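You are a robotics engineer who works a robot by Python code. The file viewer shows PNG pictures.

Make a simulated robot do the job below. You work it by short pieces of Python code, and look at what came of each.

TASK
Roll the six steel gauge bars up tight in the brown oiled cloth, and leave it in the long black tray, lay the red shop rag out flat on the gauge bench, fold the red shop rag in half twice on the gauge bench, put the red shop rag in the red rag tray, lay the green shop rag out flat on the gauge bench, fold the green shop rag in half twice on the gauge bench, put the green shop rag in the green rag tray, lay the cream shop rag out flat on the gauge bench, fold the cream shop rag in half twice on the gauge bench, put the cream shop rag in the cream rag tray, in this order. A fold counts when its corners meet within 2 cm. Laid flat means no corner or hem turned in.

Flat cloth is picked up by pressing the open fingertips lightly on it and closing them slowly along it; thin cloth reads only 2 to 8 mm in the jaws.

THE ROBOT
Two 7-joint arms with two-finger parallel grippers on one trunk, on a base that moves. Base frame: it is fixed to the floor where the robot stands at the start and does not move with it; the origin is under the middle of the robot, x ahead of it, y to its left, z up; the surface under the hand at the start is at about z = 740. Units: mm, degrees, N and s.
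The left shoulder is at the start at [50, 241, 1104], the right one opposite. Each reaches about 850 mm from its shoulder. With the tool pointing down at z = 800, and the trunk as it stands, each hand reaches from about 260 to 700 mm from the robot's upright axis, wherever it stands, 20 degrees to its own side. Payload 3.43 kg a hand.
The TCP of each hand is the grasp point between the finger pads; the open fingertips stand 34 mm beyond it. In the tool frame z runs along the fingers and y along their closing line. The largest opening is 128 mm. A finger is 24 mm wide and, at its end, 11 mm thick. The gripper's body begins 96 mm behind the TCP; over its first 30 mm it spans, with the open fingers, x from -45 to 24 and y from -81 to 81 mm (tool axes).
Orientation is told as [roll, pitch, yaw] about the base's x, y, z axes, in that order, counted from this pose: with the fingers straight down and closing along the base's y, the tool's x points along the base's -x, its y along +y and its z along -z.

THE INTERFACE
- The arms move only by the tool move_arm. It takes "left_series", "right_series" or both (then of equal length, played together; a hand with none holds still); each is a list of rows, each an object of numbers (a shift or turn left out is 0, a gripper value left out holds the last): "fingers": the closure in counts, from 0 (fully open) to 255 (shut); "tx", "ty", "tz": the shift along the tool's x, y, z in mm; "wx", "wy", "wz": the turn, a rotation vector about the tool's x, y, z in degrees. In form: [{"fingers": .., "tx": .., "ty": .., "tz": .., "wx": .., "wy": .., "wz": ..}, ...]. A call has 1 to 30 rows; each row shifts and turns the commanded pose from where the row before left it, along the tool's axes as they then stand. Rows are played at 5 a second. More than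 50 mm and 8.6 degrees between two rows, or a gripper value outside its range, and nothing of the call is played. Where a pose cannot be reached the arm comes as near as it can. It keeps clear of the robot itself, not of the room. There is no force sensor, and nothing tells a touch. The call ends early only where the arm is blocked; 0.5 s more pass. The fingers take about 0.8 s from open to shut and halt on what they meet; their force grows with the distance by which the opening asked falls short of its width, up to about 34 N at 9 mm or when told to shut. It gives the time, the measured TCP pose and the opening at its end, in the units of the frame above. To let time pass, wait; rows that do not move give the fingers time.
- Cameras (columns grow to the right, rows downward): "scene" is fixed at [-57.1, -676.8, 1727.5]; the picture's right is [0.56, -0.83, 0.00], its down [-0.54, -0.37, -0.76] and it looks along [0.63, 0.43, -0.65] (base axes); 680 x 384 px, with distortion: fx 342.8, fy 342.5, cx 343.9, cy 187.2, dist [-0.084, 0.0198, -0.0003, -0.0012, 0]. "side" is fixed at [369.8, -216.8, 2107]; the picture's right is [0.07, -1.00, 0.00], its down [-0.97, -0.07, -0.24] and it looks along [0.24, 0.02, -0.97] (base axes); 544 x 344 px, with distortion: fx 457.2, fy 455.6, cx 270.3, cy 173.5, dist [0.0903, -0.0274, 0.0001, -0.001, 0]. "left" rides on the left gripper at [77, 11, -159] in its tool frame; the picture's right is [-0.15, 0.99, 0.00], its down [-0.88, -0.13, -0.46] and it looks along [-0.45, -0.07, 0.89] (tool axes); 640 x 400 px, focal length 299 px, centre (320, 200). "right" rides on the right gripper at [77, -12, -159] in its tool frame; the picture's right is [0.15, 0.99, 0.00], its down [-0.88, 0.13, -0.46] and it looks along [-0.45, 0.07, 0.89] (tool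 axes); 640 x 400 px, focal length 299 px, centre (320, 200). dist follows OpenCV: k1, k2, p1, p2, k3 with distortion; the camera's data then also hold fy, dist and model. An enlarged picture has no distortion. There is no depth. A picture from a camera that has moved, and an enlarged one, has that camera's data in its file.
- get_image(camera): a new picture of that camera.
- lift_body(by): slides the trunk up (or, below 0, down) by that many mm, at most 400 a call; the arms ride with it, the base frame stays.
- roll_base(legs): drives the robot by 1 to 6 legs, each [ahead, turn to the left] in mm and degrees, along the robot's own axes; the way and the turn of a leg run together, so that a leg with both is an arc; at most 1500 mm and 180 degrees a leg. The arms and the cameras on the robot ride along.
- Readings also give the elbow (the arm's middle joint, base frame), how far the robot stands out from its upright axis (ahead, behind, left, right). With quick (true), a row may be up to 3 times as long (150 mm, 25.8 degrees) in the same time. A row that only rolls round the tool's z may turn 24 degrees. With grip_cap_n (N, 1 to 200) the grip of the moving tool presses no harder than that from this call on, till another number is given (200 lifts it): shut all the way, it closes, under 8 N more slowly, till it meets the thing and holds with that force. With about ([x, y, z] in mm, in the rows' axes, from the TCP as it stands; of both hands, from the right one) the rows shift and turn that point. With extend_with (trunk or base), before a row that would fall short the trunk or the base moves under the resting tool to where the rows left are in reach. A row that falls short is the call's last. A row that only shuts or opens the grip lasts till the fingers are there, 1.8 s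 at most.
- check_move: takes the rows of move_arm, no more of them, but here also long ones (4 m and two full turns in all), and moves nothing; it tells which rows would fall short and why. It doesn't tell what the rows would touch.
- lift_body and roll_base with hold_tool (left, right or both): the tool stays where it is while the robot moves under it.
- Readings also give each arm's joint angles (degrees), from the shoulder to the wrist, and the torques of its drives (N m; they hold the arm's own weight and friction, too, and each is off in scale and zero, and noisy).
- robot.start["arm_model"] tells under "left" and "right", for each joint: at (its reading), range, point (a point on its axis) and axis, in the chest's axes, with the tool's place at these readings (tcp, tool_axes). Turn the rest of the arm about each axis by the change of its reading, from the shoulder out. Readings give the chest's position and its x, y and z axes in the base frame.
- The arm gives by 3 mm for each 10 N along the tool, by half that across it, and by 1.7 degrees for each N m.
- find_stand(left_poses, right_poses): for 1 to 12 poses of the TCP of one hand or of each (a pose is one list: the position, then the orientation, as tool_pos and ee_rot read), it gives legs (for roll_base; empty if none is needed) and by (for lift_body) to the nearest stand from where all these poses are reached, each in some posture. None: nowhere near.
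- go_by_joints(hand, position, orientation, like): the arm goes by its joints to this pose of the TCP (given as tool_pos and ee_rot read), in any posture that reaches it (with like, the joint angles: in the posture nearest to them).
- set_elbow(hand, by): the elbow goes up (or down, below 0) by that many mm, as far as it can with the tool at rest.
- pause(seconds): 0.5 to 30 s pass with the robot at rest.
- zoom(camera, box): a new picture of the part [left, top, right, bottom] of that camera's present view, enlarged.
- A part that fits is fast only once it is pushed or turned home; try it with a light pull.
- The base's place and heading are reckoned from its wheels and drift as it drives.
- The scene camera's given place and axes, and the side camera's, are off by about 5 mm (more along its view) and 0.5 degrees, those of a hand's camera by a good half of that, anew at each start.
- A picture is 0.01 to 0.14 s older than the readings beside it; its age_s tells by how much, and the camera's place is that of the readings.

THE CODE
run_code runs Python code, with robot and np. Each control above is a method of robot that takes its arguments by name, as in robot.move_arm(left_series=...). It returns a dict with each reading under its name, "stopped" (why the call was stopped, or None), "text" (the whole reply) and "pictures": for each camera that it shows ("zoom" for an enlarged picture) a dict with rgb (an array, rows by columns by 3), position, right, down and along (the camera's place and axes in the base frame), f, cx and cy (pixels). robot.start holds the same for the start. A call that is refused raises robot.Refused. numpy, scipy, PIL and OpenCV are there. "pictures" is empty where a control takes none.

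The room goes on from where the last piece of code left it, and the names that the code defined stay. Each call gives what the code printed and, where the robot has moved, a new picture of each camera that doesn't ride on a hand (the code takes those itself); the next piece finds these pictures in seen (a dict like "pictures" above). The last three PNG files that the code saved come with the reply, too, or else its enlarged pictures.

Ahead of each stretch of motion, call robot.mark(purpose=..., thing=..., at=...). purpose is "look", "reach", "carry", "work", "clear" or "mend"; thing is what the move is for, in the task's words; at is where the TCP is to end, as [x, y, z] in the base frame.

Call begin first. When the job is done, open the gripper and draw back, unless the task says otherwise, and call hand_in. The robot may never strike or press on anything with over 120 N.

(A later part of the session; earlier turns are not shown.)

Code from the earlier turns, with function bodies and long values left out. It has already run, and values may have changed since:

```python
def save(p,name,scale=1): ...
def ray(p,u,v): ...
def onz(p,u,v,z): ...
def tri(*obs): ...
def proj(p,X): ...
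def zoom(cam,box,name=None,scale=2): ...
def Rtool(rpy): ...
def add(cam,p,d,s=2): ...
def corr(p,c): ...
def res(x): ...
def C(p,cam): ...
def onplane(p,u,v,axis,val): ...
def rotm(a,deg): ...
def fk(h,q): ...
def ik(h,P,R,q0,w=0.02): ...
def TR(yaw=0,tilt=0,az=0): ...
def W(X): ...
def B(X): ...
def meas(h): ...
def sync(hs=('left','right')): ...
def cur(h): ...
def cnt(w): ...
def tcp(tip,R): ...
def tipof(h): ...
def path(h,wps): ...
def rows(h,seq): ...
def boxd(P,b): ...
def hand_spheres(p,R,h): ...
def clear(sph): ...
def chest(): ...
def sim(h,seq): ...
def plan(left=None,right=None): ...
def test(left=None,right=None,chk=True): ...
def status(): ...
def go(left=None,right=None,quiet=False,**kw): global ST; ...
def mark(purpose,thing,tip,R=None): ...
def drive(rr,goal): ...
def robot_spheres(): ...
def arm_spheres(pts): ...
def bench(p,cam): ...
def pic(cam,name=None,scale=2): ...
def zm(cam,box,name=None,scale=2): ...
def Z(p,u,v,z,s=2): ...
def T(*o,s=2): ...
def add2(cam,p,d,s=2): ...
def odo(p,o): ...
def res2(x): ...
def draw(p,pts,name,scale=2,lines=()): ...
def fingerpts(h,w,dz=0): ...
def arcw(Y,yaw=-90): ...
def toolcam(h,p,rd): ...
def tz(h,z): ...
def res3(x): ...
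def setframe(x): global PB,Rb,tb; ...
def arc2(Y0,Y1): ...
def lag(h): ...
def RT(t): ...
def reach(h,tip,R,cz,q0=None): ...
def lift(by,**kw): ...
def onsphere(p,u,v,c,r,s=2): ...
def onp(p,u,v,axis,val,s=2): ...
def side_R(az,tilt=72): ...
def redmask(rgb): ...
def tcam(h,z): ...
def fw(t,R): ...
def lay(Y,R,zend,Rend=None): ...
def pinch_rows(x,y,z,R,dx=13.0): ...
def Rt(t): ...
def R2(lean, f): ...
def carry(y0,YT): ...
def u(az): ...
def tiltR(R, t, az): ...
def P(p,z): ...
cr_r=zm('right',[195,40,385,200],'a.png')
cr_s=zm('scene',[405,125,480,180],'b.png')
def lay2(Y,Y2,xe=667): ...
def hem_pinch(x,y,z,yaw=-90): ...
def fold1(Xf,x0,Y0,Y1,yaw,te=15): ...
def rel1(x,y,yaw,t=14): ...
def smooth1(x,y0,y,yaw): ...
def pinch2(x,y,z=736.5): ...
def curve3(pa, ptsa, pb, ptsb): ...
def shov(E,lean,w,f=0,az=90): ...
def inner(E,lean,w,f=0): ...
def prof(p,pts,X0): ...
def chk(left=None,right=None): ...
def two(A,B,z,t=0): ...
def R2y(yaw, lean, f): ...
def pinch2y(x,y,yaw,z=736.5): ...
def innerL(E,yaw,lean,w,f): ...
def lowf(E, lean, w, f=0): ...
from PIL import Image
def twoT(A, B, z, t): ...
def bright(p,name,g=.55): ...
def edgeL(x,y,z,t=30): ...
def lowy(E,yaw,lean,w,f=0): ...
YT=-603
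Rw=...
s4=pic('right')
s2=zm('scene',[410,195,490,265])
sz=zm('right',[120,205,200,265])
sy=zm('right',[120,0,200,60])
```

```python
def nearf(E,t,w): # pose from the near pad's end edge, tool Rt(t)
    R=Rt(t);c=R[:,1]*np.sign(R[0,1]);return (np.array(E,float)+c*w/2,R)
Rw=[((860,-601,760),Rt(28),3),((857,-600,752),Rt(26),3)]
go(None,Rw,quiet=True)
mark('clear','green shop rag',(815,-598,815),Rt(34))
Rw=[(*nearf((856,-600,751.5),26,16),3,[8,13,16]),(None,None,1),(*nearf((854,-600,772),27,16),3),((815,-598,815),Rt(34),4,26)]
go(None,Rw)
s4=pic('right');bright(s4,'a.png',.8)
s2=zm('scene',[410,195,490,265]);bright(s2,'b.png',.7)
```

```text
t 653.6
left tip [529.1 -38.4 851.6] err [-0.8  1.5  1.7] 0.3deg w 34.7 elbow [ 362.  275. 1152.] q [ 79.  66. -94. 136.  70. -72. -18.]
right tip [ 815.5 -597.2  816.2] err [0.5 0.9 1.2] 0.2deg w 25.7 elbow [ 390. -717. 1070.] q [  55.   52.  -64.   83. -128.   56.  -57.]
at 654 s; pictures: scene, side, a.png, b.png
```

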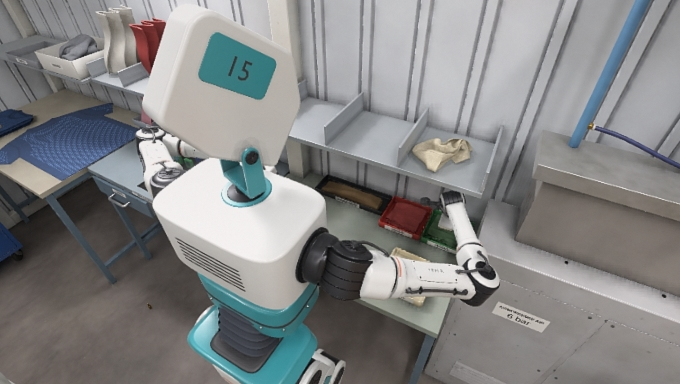

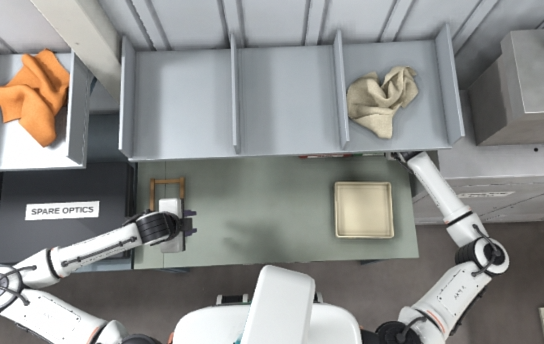

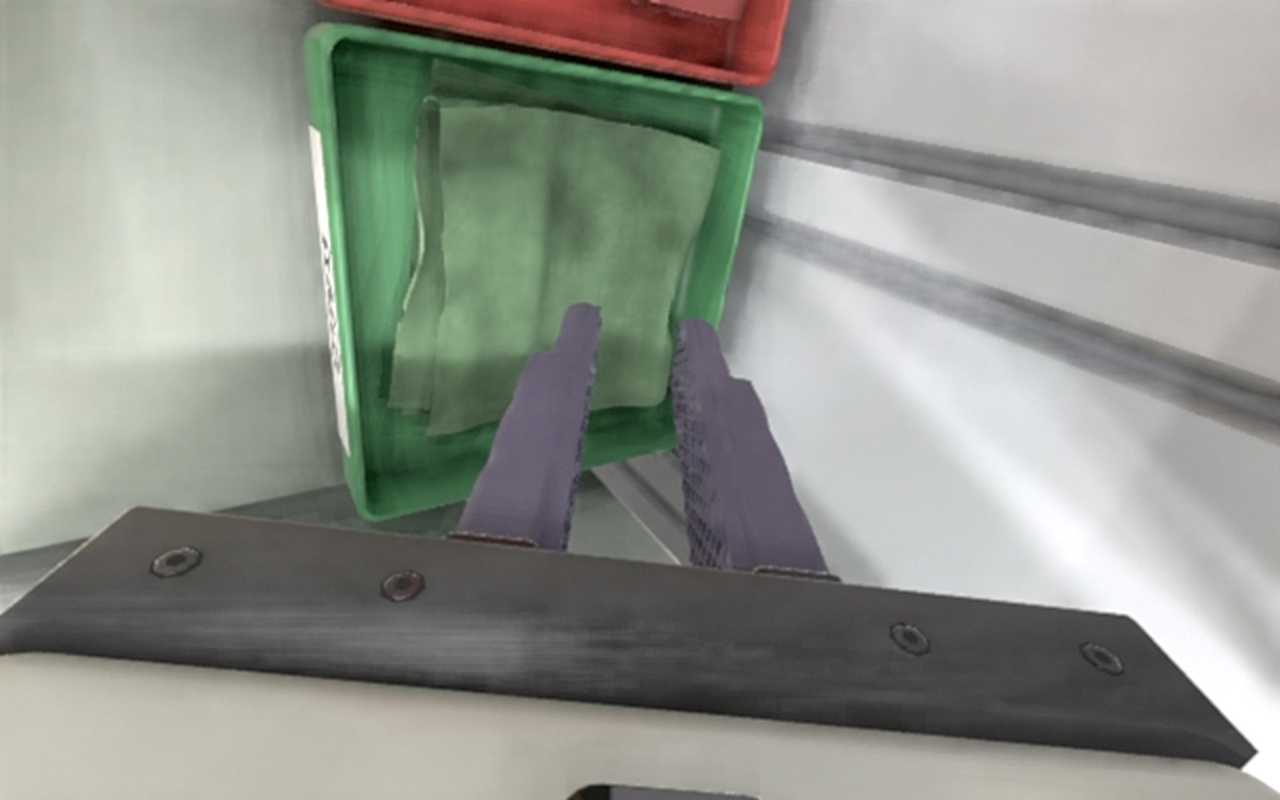

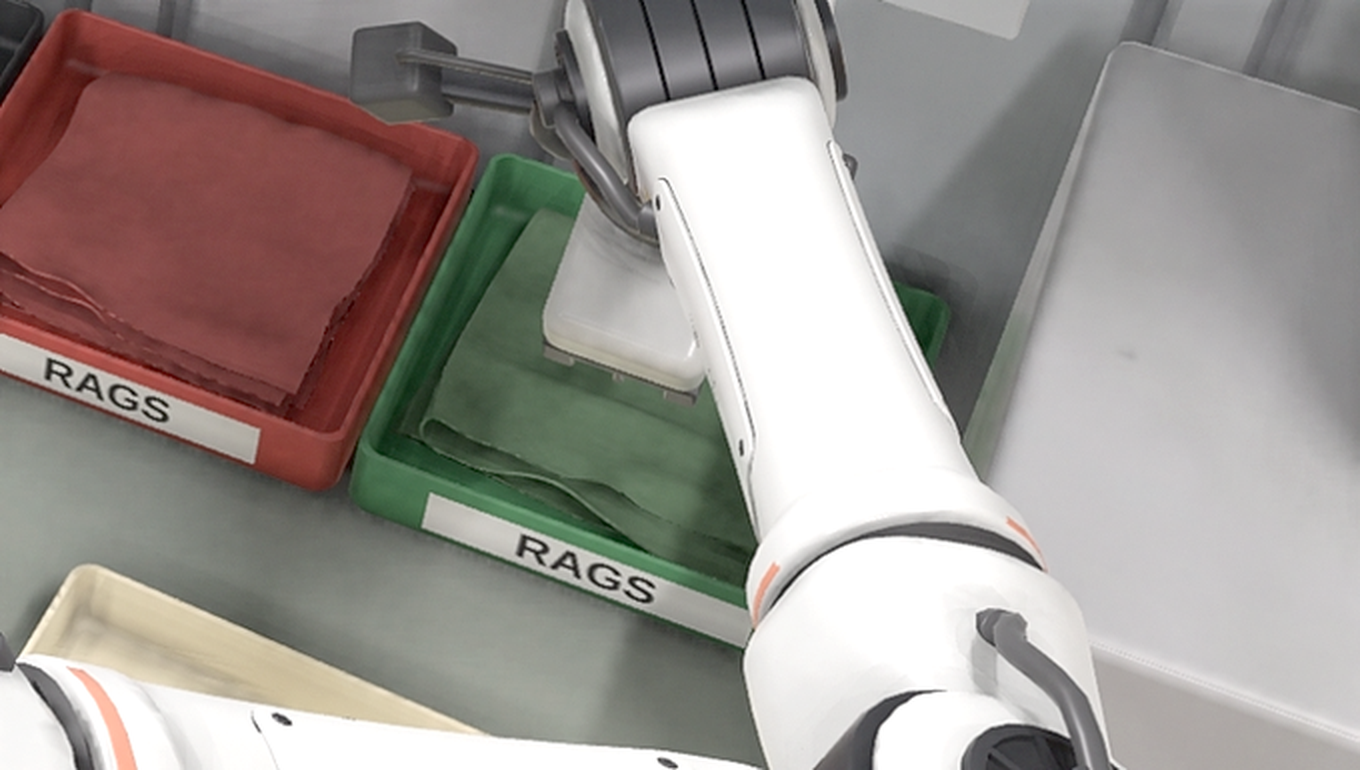

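```python
sz2=zm('right',[180,185,244,225]);bright(sz2,'a.png',.6)
sy2=zm('right',[195,20,259,60]);bright(sy2,'b.png',.6)
```

```text
at 654 s; pictures: a.png, b.png
```

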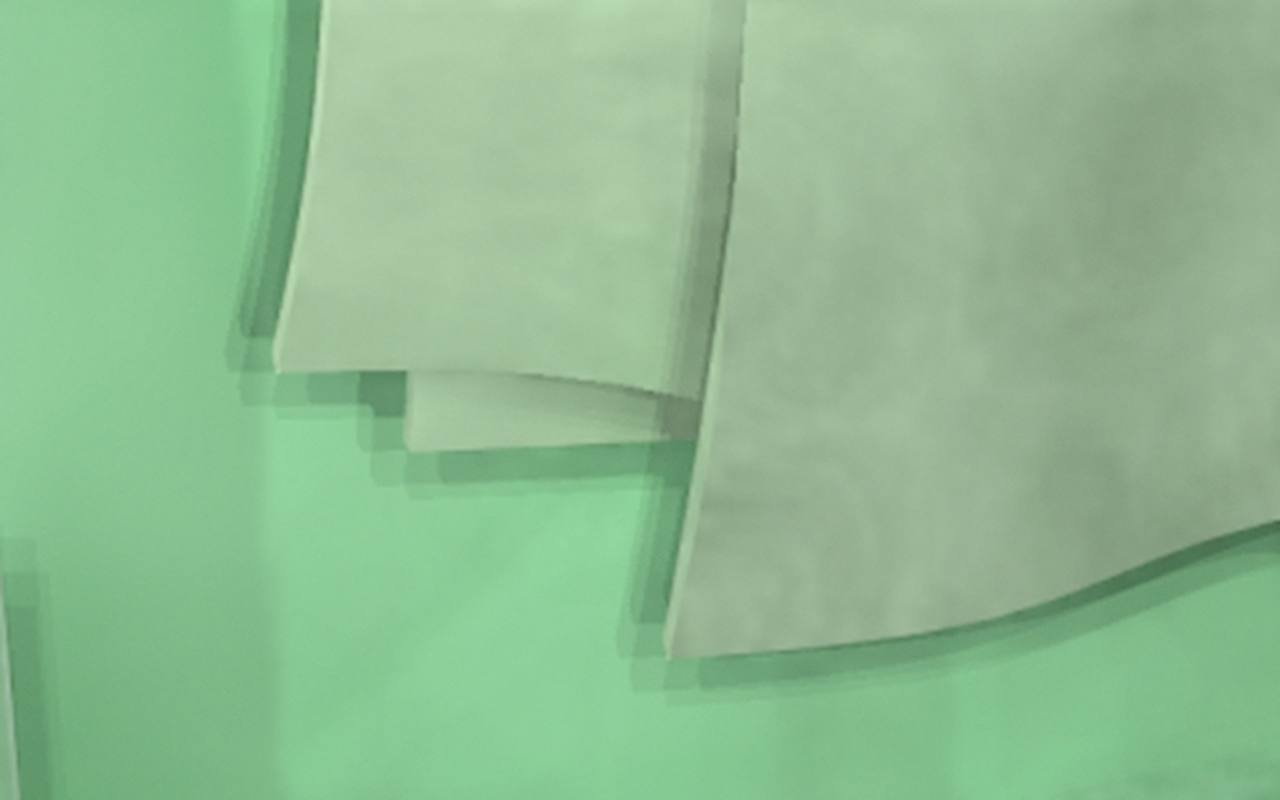

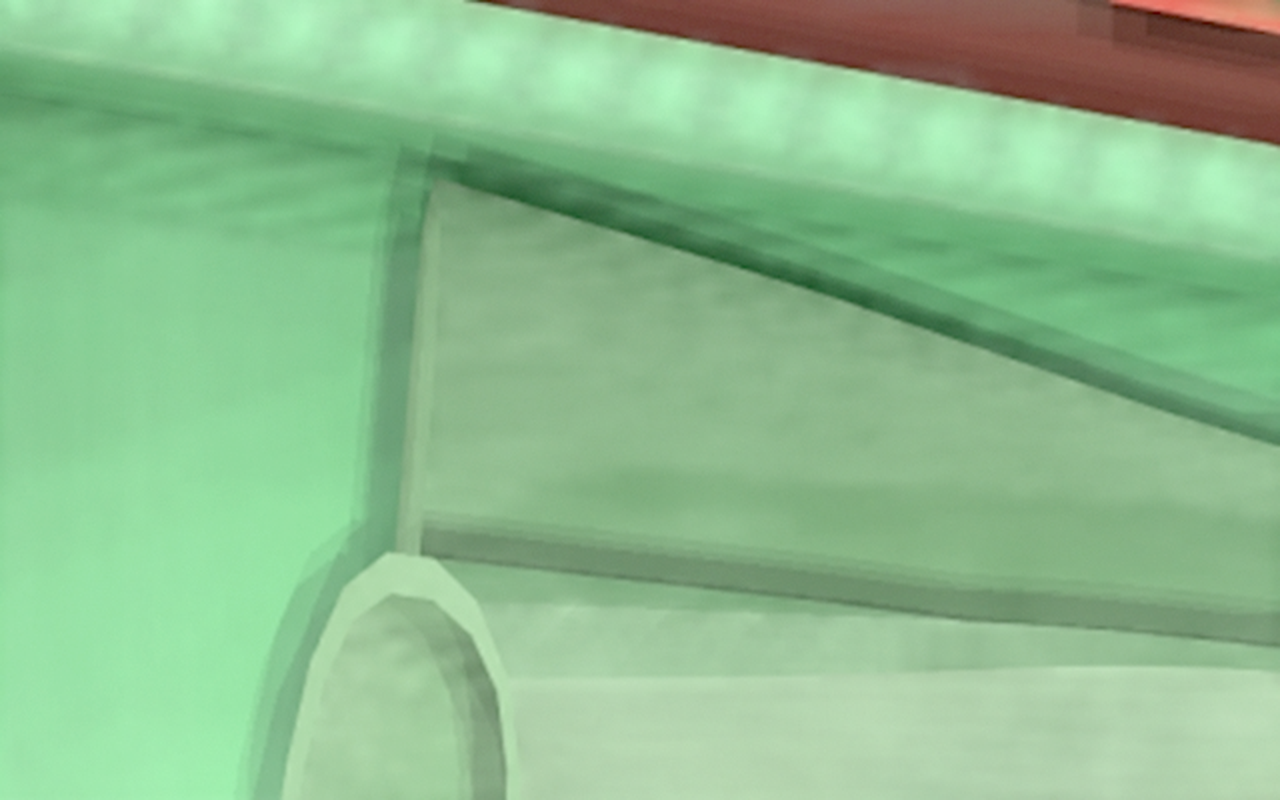

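```python
for z in (750,755,760,765): print(z,'c4',Z(sz2,668,658,z))
print('c3',Z(sz2,277,372,748),'c2',Z(sz2,408,451,747),T((sz2,408,451),(sz,360,475)))
print('near',T((sy2,405,552),(s2,422,424)),T((sy2,437,182),(s2,398,432)),T((sy2,437,182),(sy,303,68)))
print(sz2['position'])
```

```text
750 c4 [ 760.4 -660.9  750. ]
755 c4 [ 759.  -657.7  755. ]
760 c4 [ 757.5 -654.5  760. ]
765 c4 [ 756.1 -651.3  765. ]
c3 [ 746.1 -645.8  748. ] c2 [ 751.2 -650.9  747. ] (array([ 753.5, -656.7,  740. ]), array([1.6, 1.6]))
near (array([ 759.6, -534.6,  765.2]), array([2.7, 2.7])) (array([ 765. , -525.6,  751.3]), array([3.6, 3.6])) (array([ 767.6, -522.7,  739.9]), array([0.5, 0.5]))
[ 697.1 -521.8  966.6]
at 654 s; pictures: none, as the robot has not moved
```

```python
Rw=[(*nearf((783,-554,780),24,26),4),(*nearf((780,-553,757.5),21,26),3),(*nearf((775,-543,756),21,26),3),(*nearf((775,-543,748.5),21,26),3),(None,None,1),(*nearf((775,-543,775),22,26),3),((795,-590,820),Rt(36),4)]
test(None,Rw)
mark('work','green shop rag: pat the corners flat in the tray',*nearf((775,-543,748.5),21,26))
go(None,Rw)
s4=pic('right');bright(s4,'a.png',.8)
s2=zm('scene',[410,195,490,265]);bright(s2,'b.png',.7)
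sz2=zm('right',[200,180,264,220]);bright(sz2,'c.png',.6)
```

```text
sim right ik err 0.0 clearance (19, 'shelf', 28, 0) q end [  53.   56.  -64.   91. -132.   55.  -51.] j4 74.0 91.0 |j6| 67.0 |j7| 59.0
  right 21 rows, max step 18.8 mm 3.5 deg
  hand-hand gap (410, 16)
   every row is in reach
t 658.2
left tip [529.1 -38.4 851.6] err [-0.8  1.5  1.7] 0.3deg w 34.7 elbow [ 362.  275. 1152.] q [ 79.  66. -94. 136.  70. -72. -18.]
right tip [ 793.6 -588.9  820.9] err [-1.3  1.2  0.9] 0.3deg w 25.7 elbow [ 374. -729. 1074.] q [  53.   55.  -64.   91. -132.   55.  -51.]
at 658 s; pictures: scene, side, a.png, b.png, c.png
```

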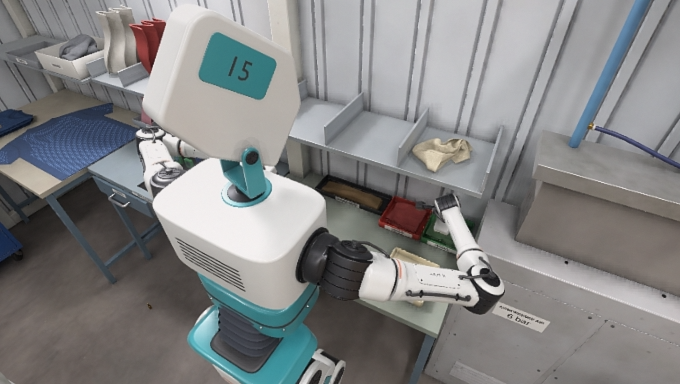

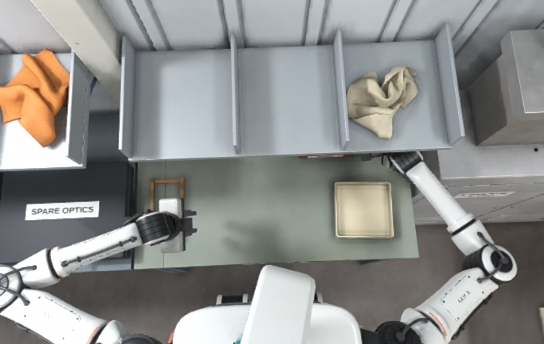

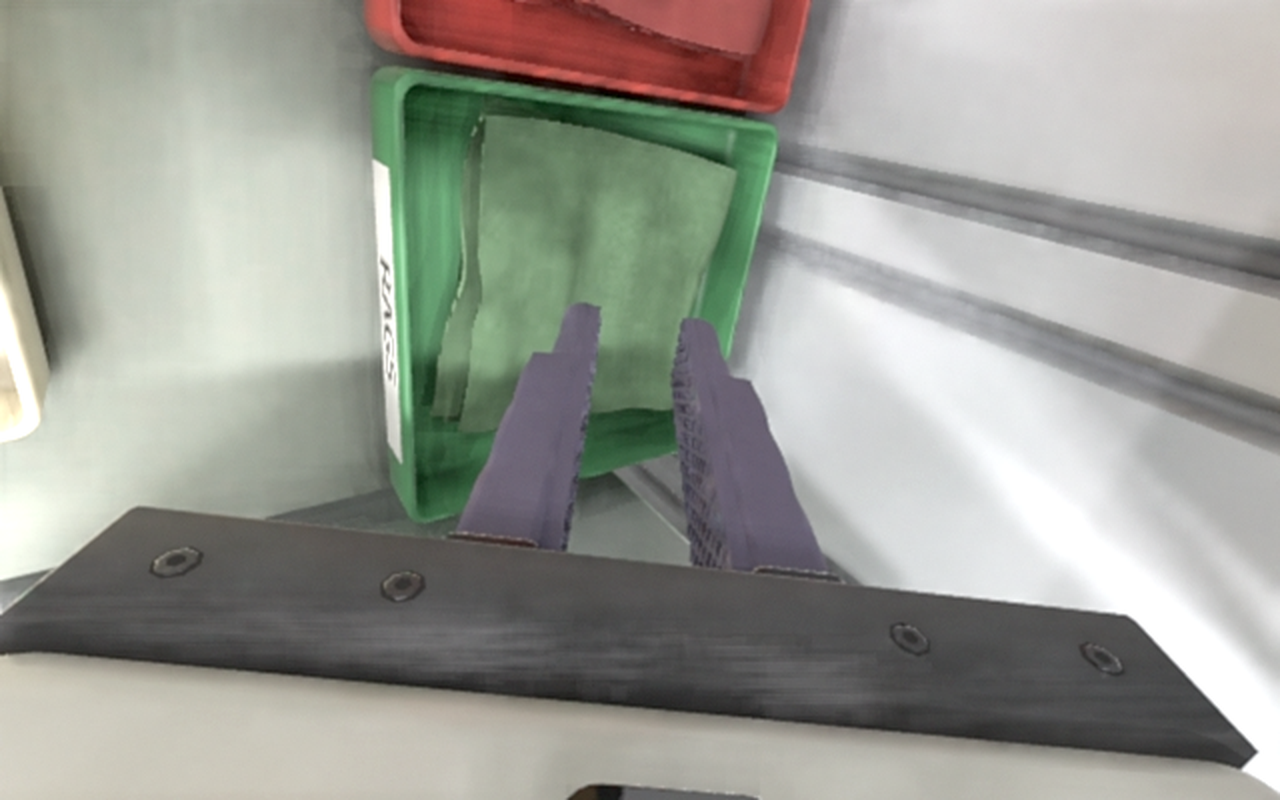

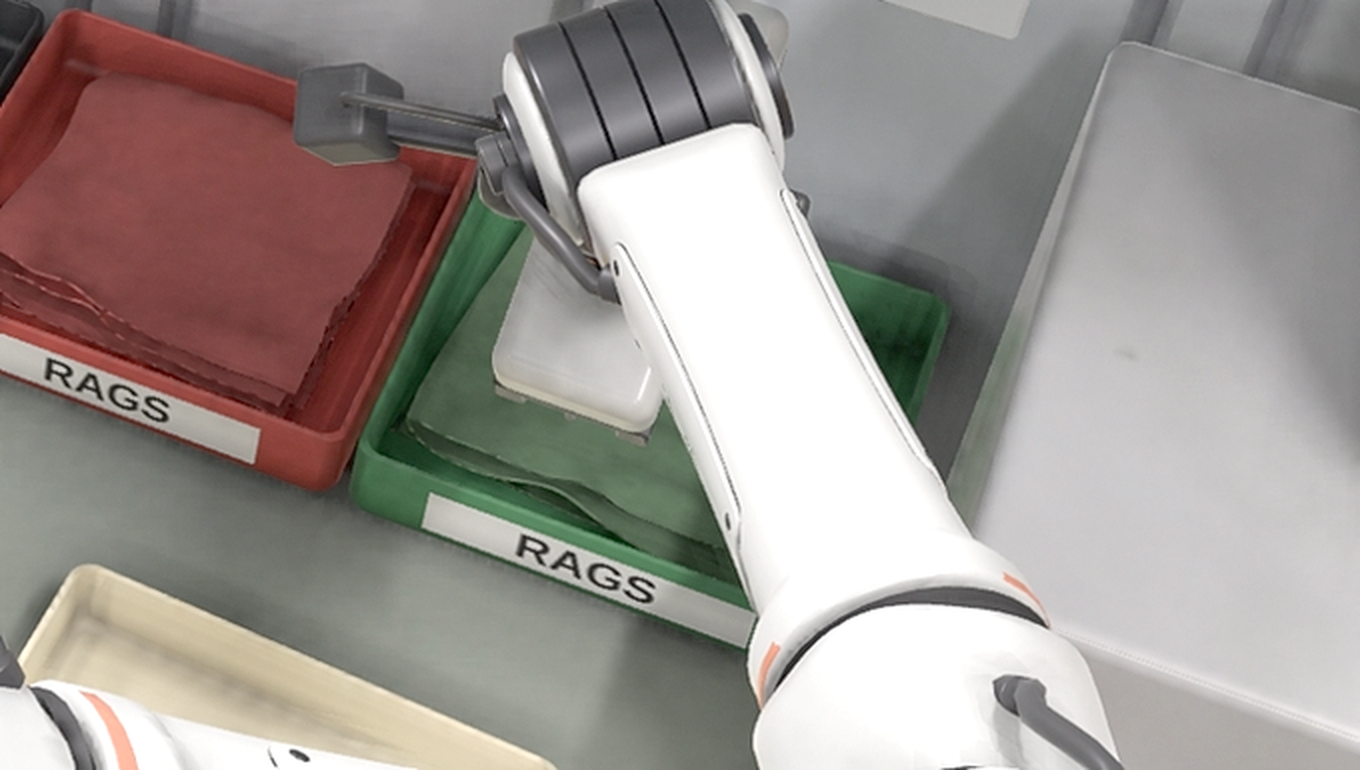

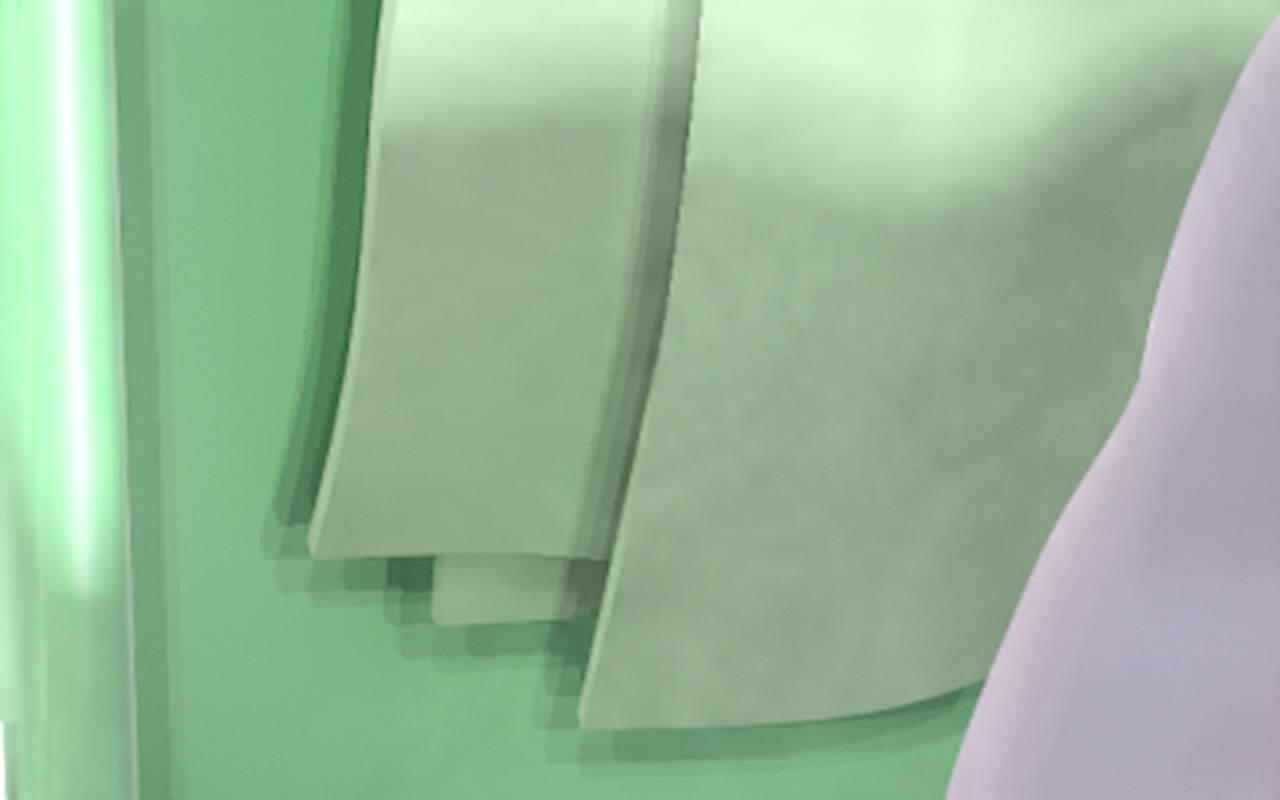

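```python
status()
```

```text
left tip [529.1 -38.4 851.6] err [-0.8  1.5  1.7] 0.3deg w 34.7 elbow [ 362.  275. 1152.] q [ 79.  66. -94. 136.  70. -72. -18.]
right tip [ 793.6 -588.9  820.9] err [-1.3  1.2  0.9] 0.3deg w 25.7 elbow [ 374. -729. 1074.] q [  53.   55.  -64.   91. -132.   55.  -51.]
at 658 s; pictures: none, as the robot has not moved
```

```python
save(cr_r,'a.png',2);save(cr_s,'b.png',2)
s0=pic('side','c.png')
print(cr_r['position'],cr_r['f'],cr_s['position'],cr_s['f'])
```

```text
[ 547.  -505.8 1412. ] 748.4 [-128.7 -667.1 1728.1] 2355.7
at 658 s; pictures: a.png, b.png, c.png
```

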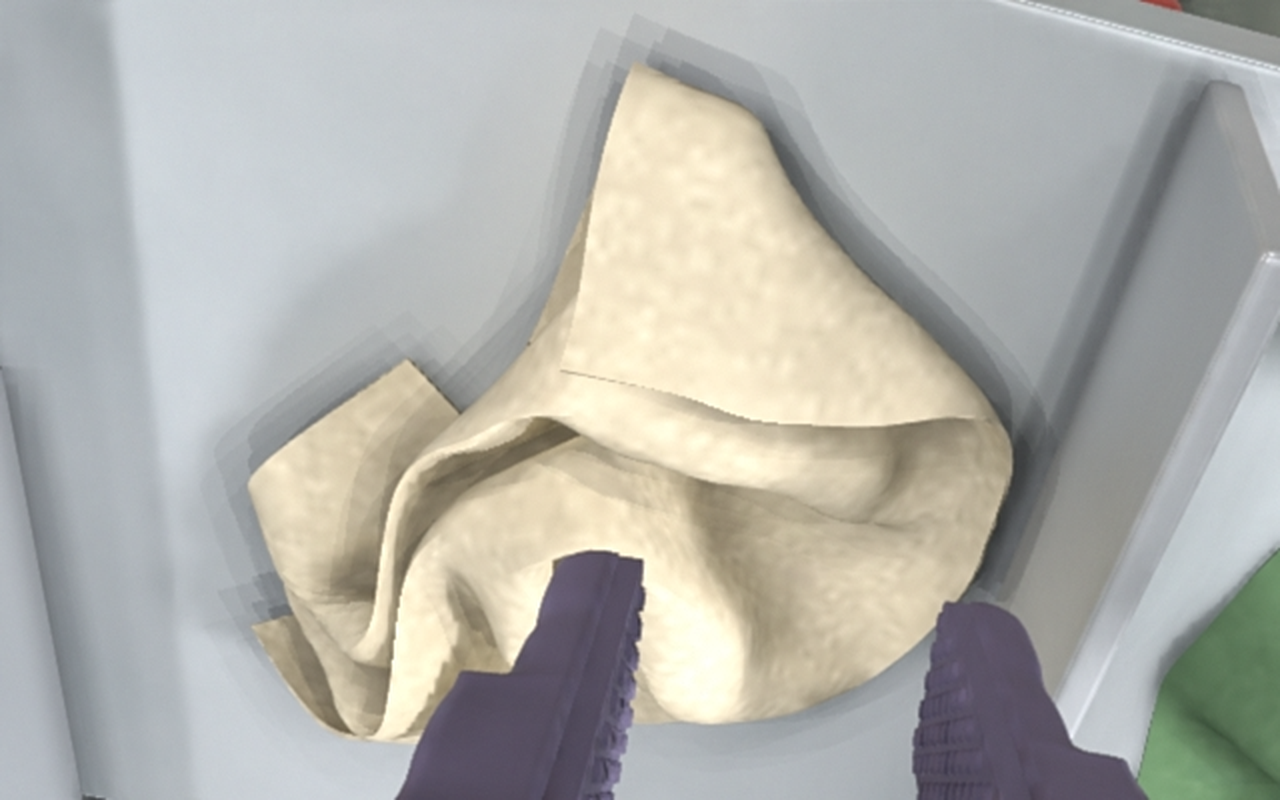

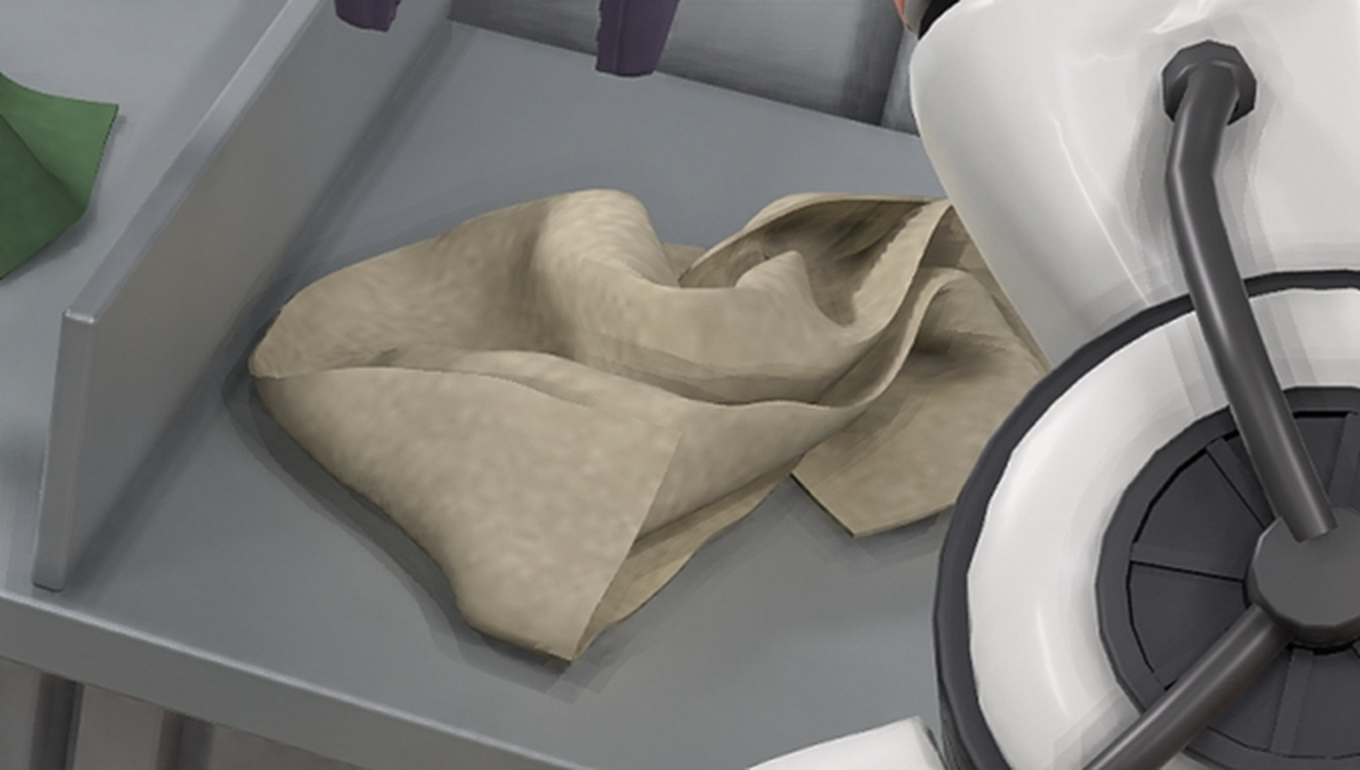

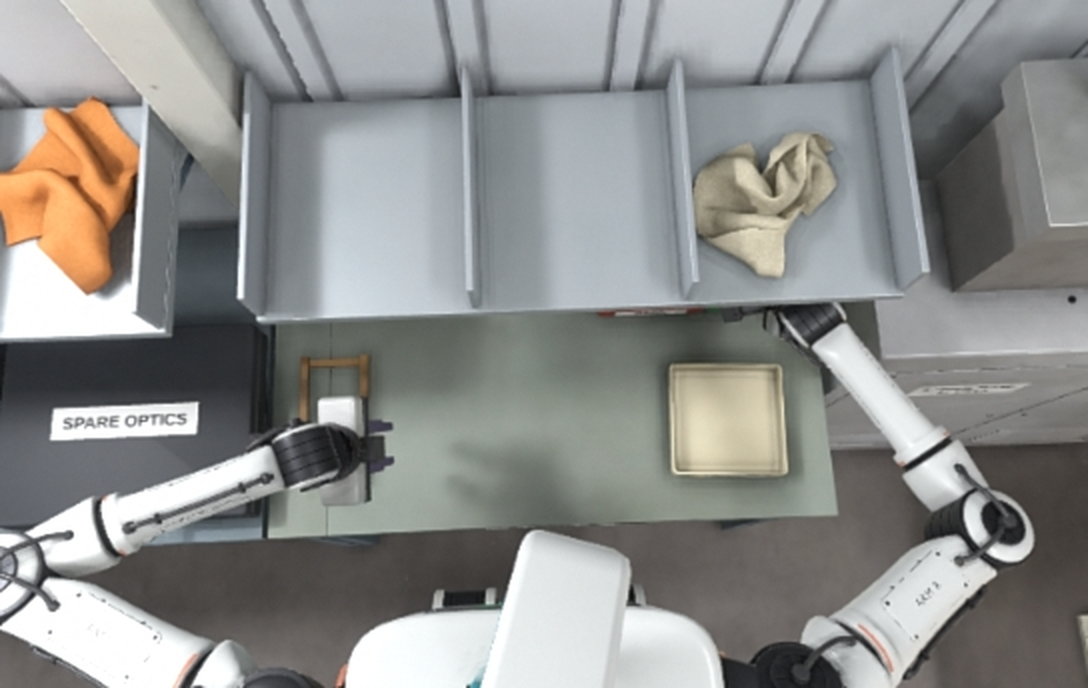

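```python
cs1=zm('side',[335,58,430,148],'a.png',2)
cs2=zm('scene',[375,125,480,190],'b.png',2)
print(cs1['rgb'].shape,cs2['rgb'].shape)
pic('scene','c.png');
```

```text
(346, 544, 3) (385, 680, 3)
at 658 s; pictures: a.png, b.png, c.png
```

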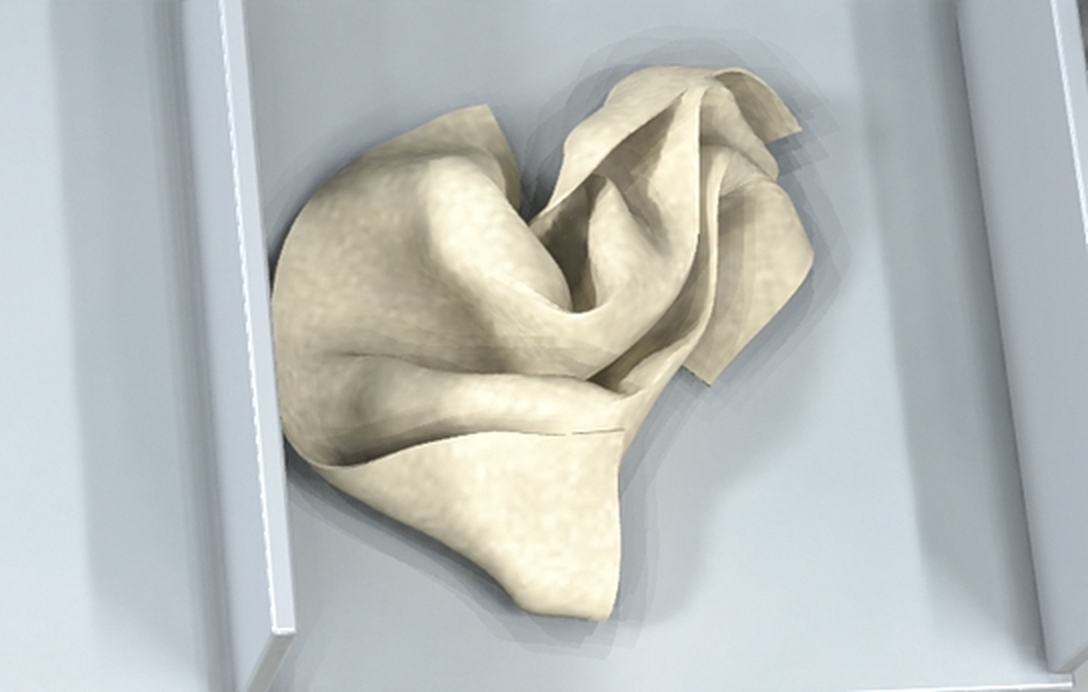

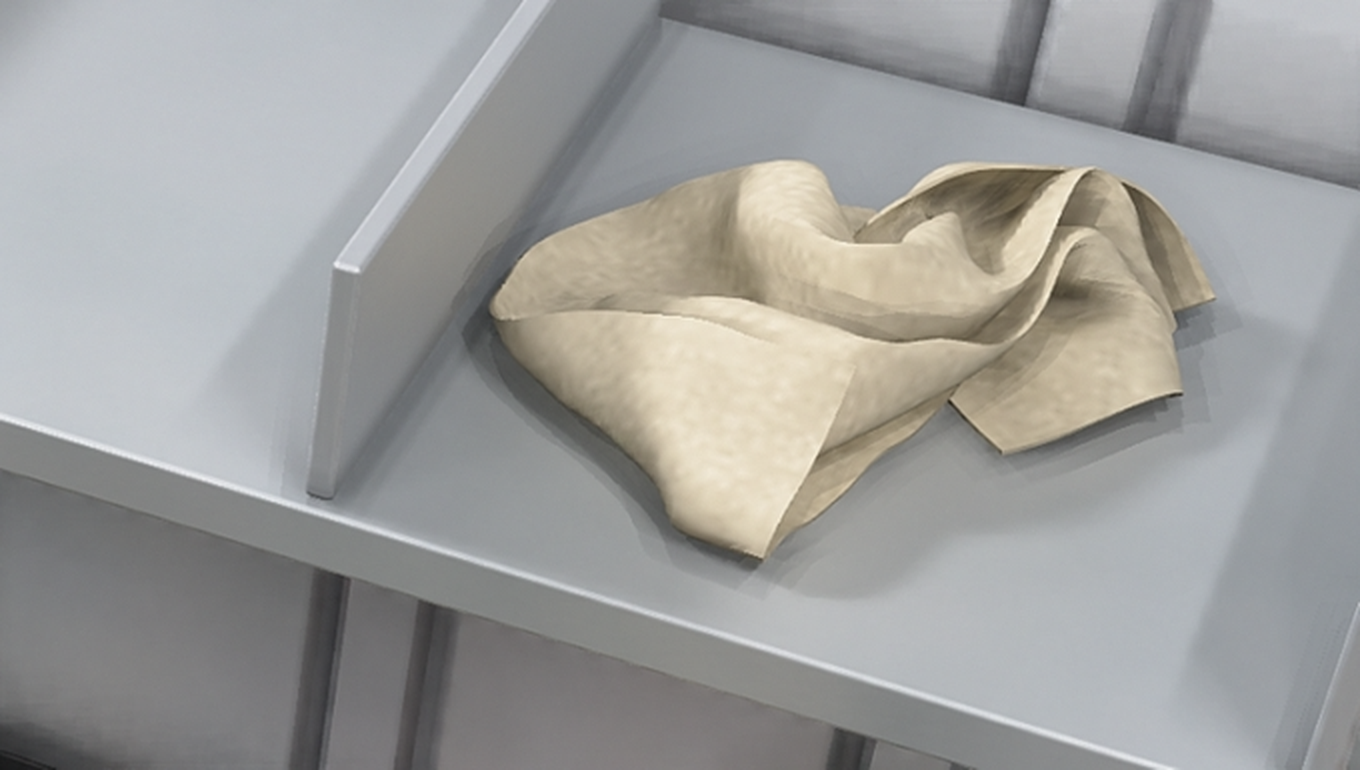

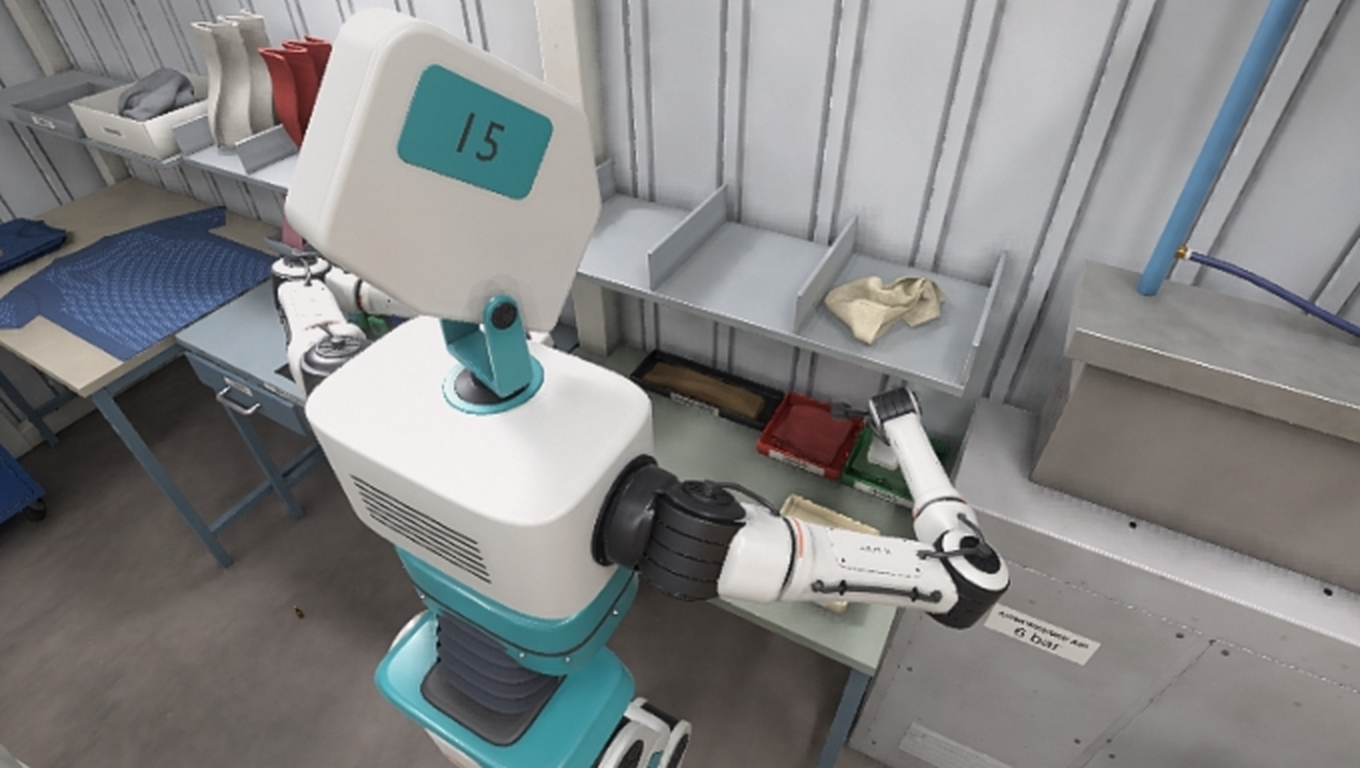

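```python
def t3(name,*o):
    p,e=T(*o);print(name,p.round(1),e.round(1));return p
C1=t3('C1',(cs1,623,429),(cs2,857,367),(cr_r,562,370))
C2=t3('C2',(cs1,710,384),(cs2,1003,453),(cr_r,408,360))
C3=t3('C3',(cs1,802,131),(cs2,1215,298),(cr_r,253,627))
print('C4',Z(cs1,486,104,1122).round(1))
F=t3('front',(cs1,607,620),(cs2,762,558),(cr_r,635,64))
t3('F2',(cs1,525,610),(cs2,672,520),(cr_r,762,122))
t3('K',(cs1,812,262),(cs2,1181,393),(cr_r,249,485))
t3('L',(cs1,325,466),(cs2,497,320),(cr_r,990,420))
t3('C2b',(cs1,682,364),(cs2,950,400),(cr_r,460,413))
print('hem C1-L');curve3(cs2,[(800,352),(730,326),(680,316),(600,311),(540,317)],cs1,[(623,429),(560,434),(500,432),(440,442),(380,457),(340,466),(320,464)])
print('hem C1-F');curve3(cs2,[(842,410),(825,450),(800,495),(775,535)],cr_r,[(562,370),(575,290),(590,200),(610,130),(635,64)])
print('under');curve3(cs2,[(800,525),(850,490),(900,450),(945,405)],cr_r,[(635,64),(590,195),(560,270),(530,343),(490,390),(462,412)])
def crop(p,box,name,s=5):
    im=Image.fromarray(p['rgb']).crop([b//2 for b in box]);im.resize((im.width*s,im.height*s),Image.LANCZOS).save(name)
cs3=zm('scene',[425,138,475,175],'a.png',2)
cs4=zm('side',[370,62,420,118],'b.png',2)
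```

```text
C1 [ 710.5 -537.  1154.4] [0.4 1.4 1.7]
C2 [ 735.6 -573.4 1124.3] [0.4 0.9 1.3]
C3 [ 812.8 -606.6 1135.2] [0.5 0.7 1.1]
C4 [ 831.8 -515.2 1122. ]
front [ 660.3 -533.3 1128.8] [0.7 0.9 1.5]
F2 [ 664.4 -509.1 1129.2] [0.7 1.2 1.9]
K [ 772.4 -607.1 1130.8] [0.9 1.5 1.1]
L [ 705.4 -450.2 1143.9] [1.6 1.2 0.6]
C2b [ 736.7 -559.4 1136.5] [2.7 1.4 1.4]
hem C1-L
(800, 352) [ 710.  -524.  1155.3] [0.2 0.2]
(730, 326) [ 709.6 -506.2 1157.5] [0. 0.]
(680, 316) [ 709.6 -493.4 1156.4] [0.1 0.1]
(600, 311) [ 707.3 -474.1 1153. ] [0.1 0.1]
(540, 317) [ 706.1 -459.6 1147.2] [0. 0.]
hem C1-F
(842, 410) [ 711.5 -536.8 1141.1] [0. 0.]
(825, 450) [ 699.6 -536.8 1136.6] [0.1 0.1]
(800, 495) [ 682.5 -536.1 1133.9] [0. 0.]
(775, 535) [ 670.  -534.3 1129.5] [0.1 0.1]
under
(800, 525) [ 685.1 -537.1 1123.2] [0.1 0.1]
(850, 490) [ 711.5 -543.2 1118.5] [0.1 0.1]
(900, 450) [ 731.9 -550.1 1120. ] [0.1 0.1]
(945, 405) [ 737.5 -557.3 1132.9] [0. 0.]
at 658 s; pictures: a.png, b.png
```

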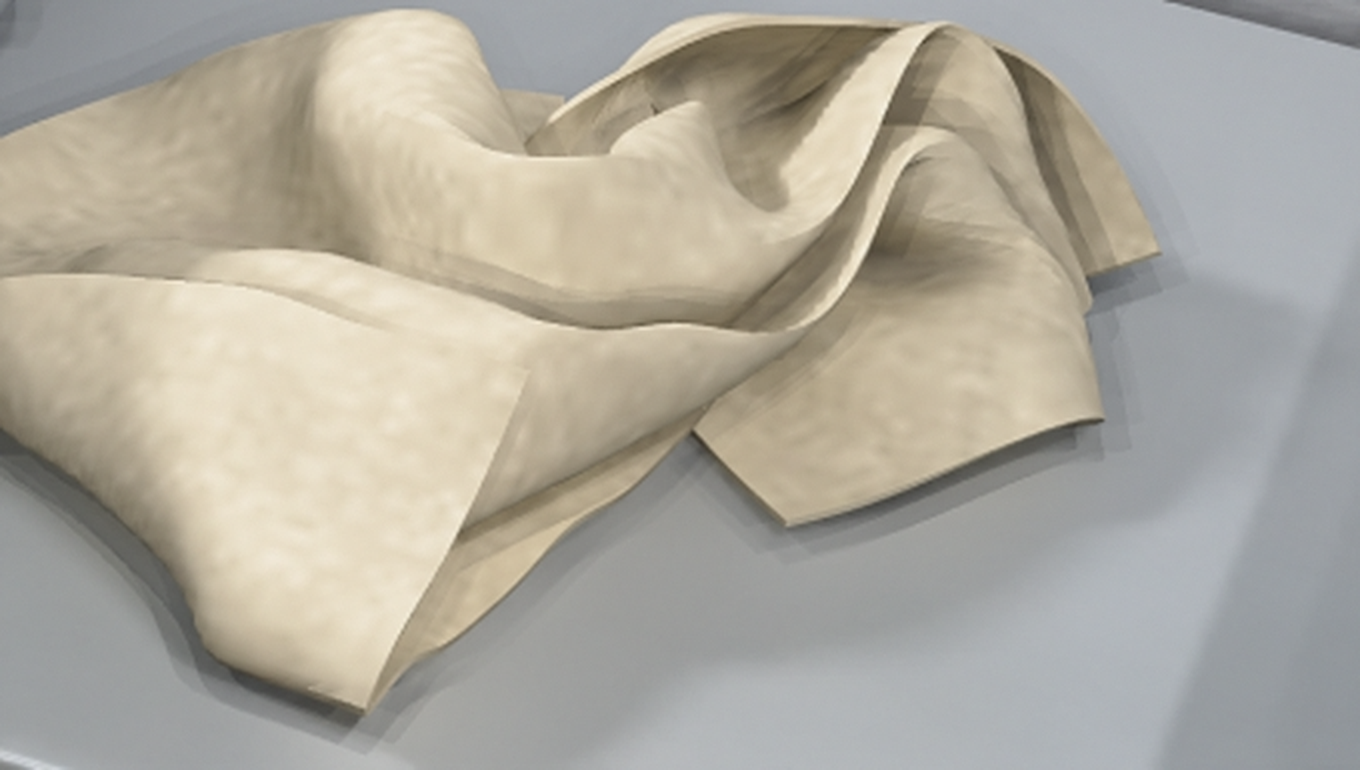

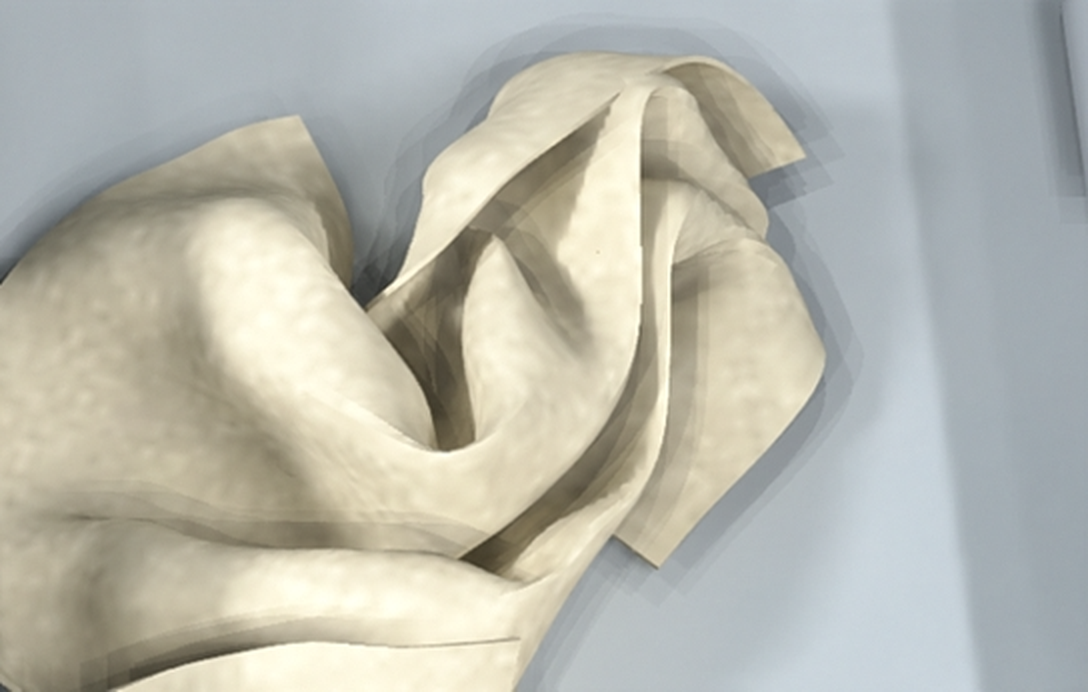

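```python
print('hem C2-K');curve3(cs3,[(788,525),(850,508),(920,483),(1000,448),(1060,427),(1102,420)],cs4,[(657,568),(700,520),(760,455),(800,405),(825,362)])
print('ridge crest');curve3(cs3,[(620,330),(700,327),(780,333),(830,305),(860,265),(890,200),(920,155),(950,140)],cs4,[(520,588),(580,545),(630,500),(657,455),(667,400),(672,300),(678,235),(690,200),(720,195)])
print('ridge crest r');curve3(cs3,[(620,330),(700,327),(780,333),(830,305),(860,265),(890,200),(920,155),(950,140)],cr_r,[(600,440),(545,417),(480,438),(425,465),(398,505),(385,570),(378,630),(365,650),(340,645)])
print('hem C2-C1 on shelf',Z(cs4,614,534,1123).round(1),Z(cs3,693,430,1123).round(1),Z(cr_r,460,413,1123).round(1))
print('C2',Z(cs4,657,568,1123).round(1),Z(cs3,788,525,1123).round(1),Z(cr_r,408,360,1123).round(1))
print('C3 hem');curve3(cs3,[(1160,252),(1125,185),(1085,110),(1040,65),(1000,47)],cs4,[(805,158),(775,115),(745,80),(705,62),(670,70)])
print('C3 low hem');curve3(cs3,[(1160,252),(1120,268),(1088,277)],cs4,[(805,158),(775,170),(750,180)])
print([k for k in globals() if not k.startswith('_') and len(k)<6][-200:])
```

```text
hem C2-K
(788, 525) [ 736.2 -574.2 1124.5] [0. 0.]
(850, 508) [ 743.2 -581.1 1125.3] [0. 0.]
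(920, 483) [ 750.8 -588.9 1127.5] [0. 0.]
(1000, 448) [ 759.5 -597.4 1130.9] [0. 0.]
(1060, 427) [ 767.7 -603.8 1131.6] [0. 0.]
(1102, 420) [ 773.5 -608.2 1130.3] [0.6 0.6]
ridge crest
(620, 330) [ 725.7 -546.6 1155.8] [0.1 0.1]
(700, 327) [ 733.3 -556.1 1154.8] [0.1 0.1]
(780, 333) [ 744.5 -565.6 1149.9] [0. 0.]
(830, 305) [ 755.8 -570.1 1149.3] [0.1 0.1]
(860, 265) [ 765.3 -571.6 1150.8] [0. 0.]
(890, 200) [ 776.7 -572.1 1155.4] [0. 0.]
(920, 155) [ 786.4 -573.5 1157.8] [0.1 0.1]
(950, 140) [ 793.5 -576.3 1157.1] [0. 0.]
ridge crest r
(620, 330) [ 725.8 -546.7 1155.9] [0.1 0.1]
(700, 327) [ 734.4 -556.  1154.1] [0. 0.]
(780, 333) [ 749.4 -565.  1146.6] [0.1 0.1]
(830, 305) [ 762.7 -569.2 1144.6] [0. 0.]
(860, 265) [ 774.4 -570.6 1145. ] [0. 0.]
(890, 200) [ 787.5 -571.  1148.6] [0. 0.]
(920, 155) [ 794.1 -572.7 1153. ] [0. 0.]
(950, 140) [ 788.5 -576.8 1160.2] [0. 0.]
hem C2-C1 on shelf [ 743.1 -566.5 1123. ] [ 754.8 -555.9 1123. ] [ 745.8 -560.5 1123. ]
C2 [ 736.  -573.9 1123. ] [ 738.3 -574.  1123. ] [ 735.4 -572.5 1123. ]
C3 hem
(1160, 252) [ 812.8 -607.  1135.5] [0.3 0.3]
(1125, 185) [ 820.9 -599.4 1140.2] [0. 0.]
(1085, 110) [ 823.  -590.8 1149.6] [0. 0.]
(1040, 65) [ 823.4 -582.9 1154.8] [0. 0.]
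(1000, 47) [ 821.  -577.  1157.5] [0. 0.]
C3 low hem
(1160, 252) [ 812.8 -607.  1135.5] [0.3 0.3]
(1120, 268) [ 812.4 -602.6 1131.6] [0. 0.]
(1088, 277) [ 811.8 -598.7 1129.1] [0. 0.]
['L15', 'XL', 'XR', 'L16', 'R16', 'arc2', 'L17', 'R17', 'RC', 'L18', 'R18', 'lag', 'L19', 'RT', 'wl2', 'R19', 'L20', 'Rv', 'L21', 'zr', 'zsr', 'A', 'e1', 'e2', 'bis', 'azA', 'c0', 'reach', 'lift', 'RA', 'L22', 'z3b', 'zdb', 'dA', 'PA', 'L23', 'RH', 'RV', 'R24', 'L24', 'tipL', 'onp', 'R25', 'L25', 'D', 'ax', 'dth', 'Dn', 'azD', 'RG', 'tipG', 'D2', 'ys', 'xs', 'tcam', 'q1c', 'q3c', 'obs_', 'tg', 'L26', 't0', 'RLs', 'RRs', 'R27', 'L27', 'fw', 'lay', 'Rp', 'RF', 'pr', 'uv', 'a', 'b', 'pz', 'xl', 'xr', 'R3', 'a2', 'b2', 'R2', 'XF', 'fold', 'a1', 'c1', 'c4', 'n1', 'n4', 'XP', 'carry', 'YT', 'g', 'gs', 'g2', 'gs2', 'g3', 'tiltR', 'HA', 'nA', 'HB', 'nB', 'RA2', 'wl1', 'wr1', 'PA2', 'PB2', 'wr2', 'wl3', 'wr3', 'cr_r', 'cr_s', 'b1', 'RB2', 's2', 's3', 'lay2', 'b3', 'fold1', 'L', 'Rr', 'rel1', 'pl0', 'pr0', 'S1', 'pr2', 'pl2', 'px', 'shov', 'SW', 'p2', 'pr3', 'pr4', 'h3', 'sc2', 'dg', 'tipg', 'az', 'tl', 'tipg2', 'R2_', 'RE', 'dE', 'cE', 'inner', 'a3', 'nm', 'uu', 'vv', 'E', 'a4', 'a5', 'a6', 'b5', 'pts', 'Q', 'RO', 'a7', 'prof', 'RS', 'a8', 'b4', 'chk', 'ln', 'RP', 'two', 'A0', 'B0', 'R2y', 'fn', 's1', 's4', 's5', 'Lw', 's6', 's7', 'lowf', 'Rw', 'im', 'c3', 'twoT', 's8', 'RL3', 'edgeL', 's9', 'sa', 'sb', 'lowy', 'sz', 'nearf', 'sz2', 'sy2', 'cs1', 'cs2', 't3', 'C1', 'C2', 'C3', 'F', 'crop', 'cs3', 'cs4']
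at 658 s; pictures: none, as the robot has not moved
```

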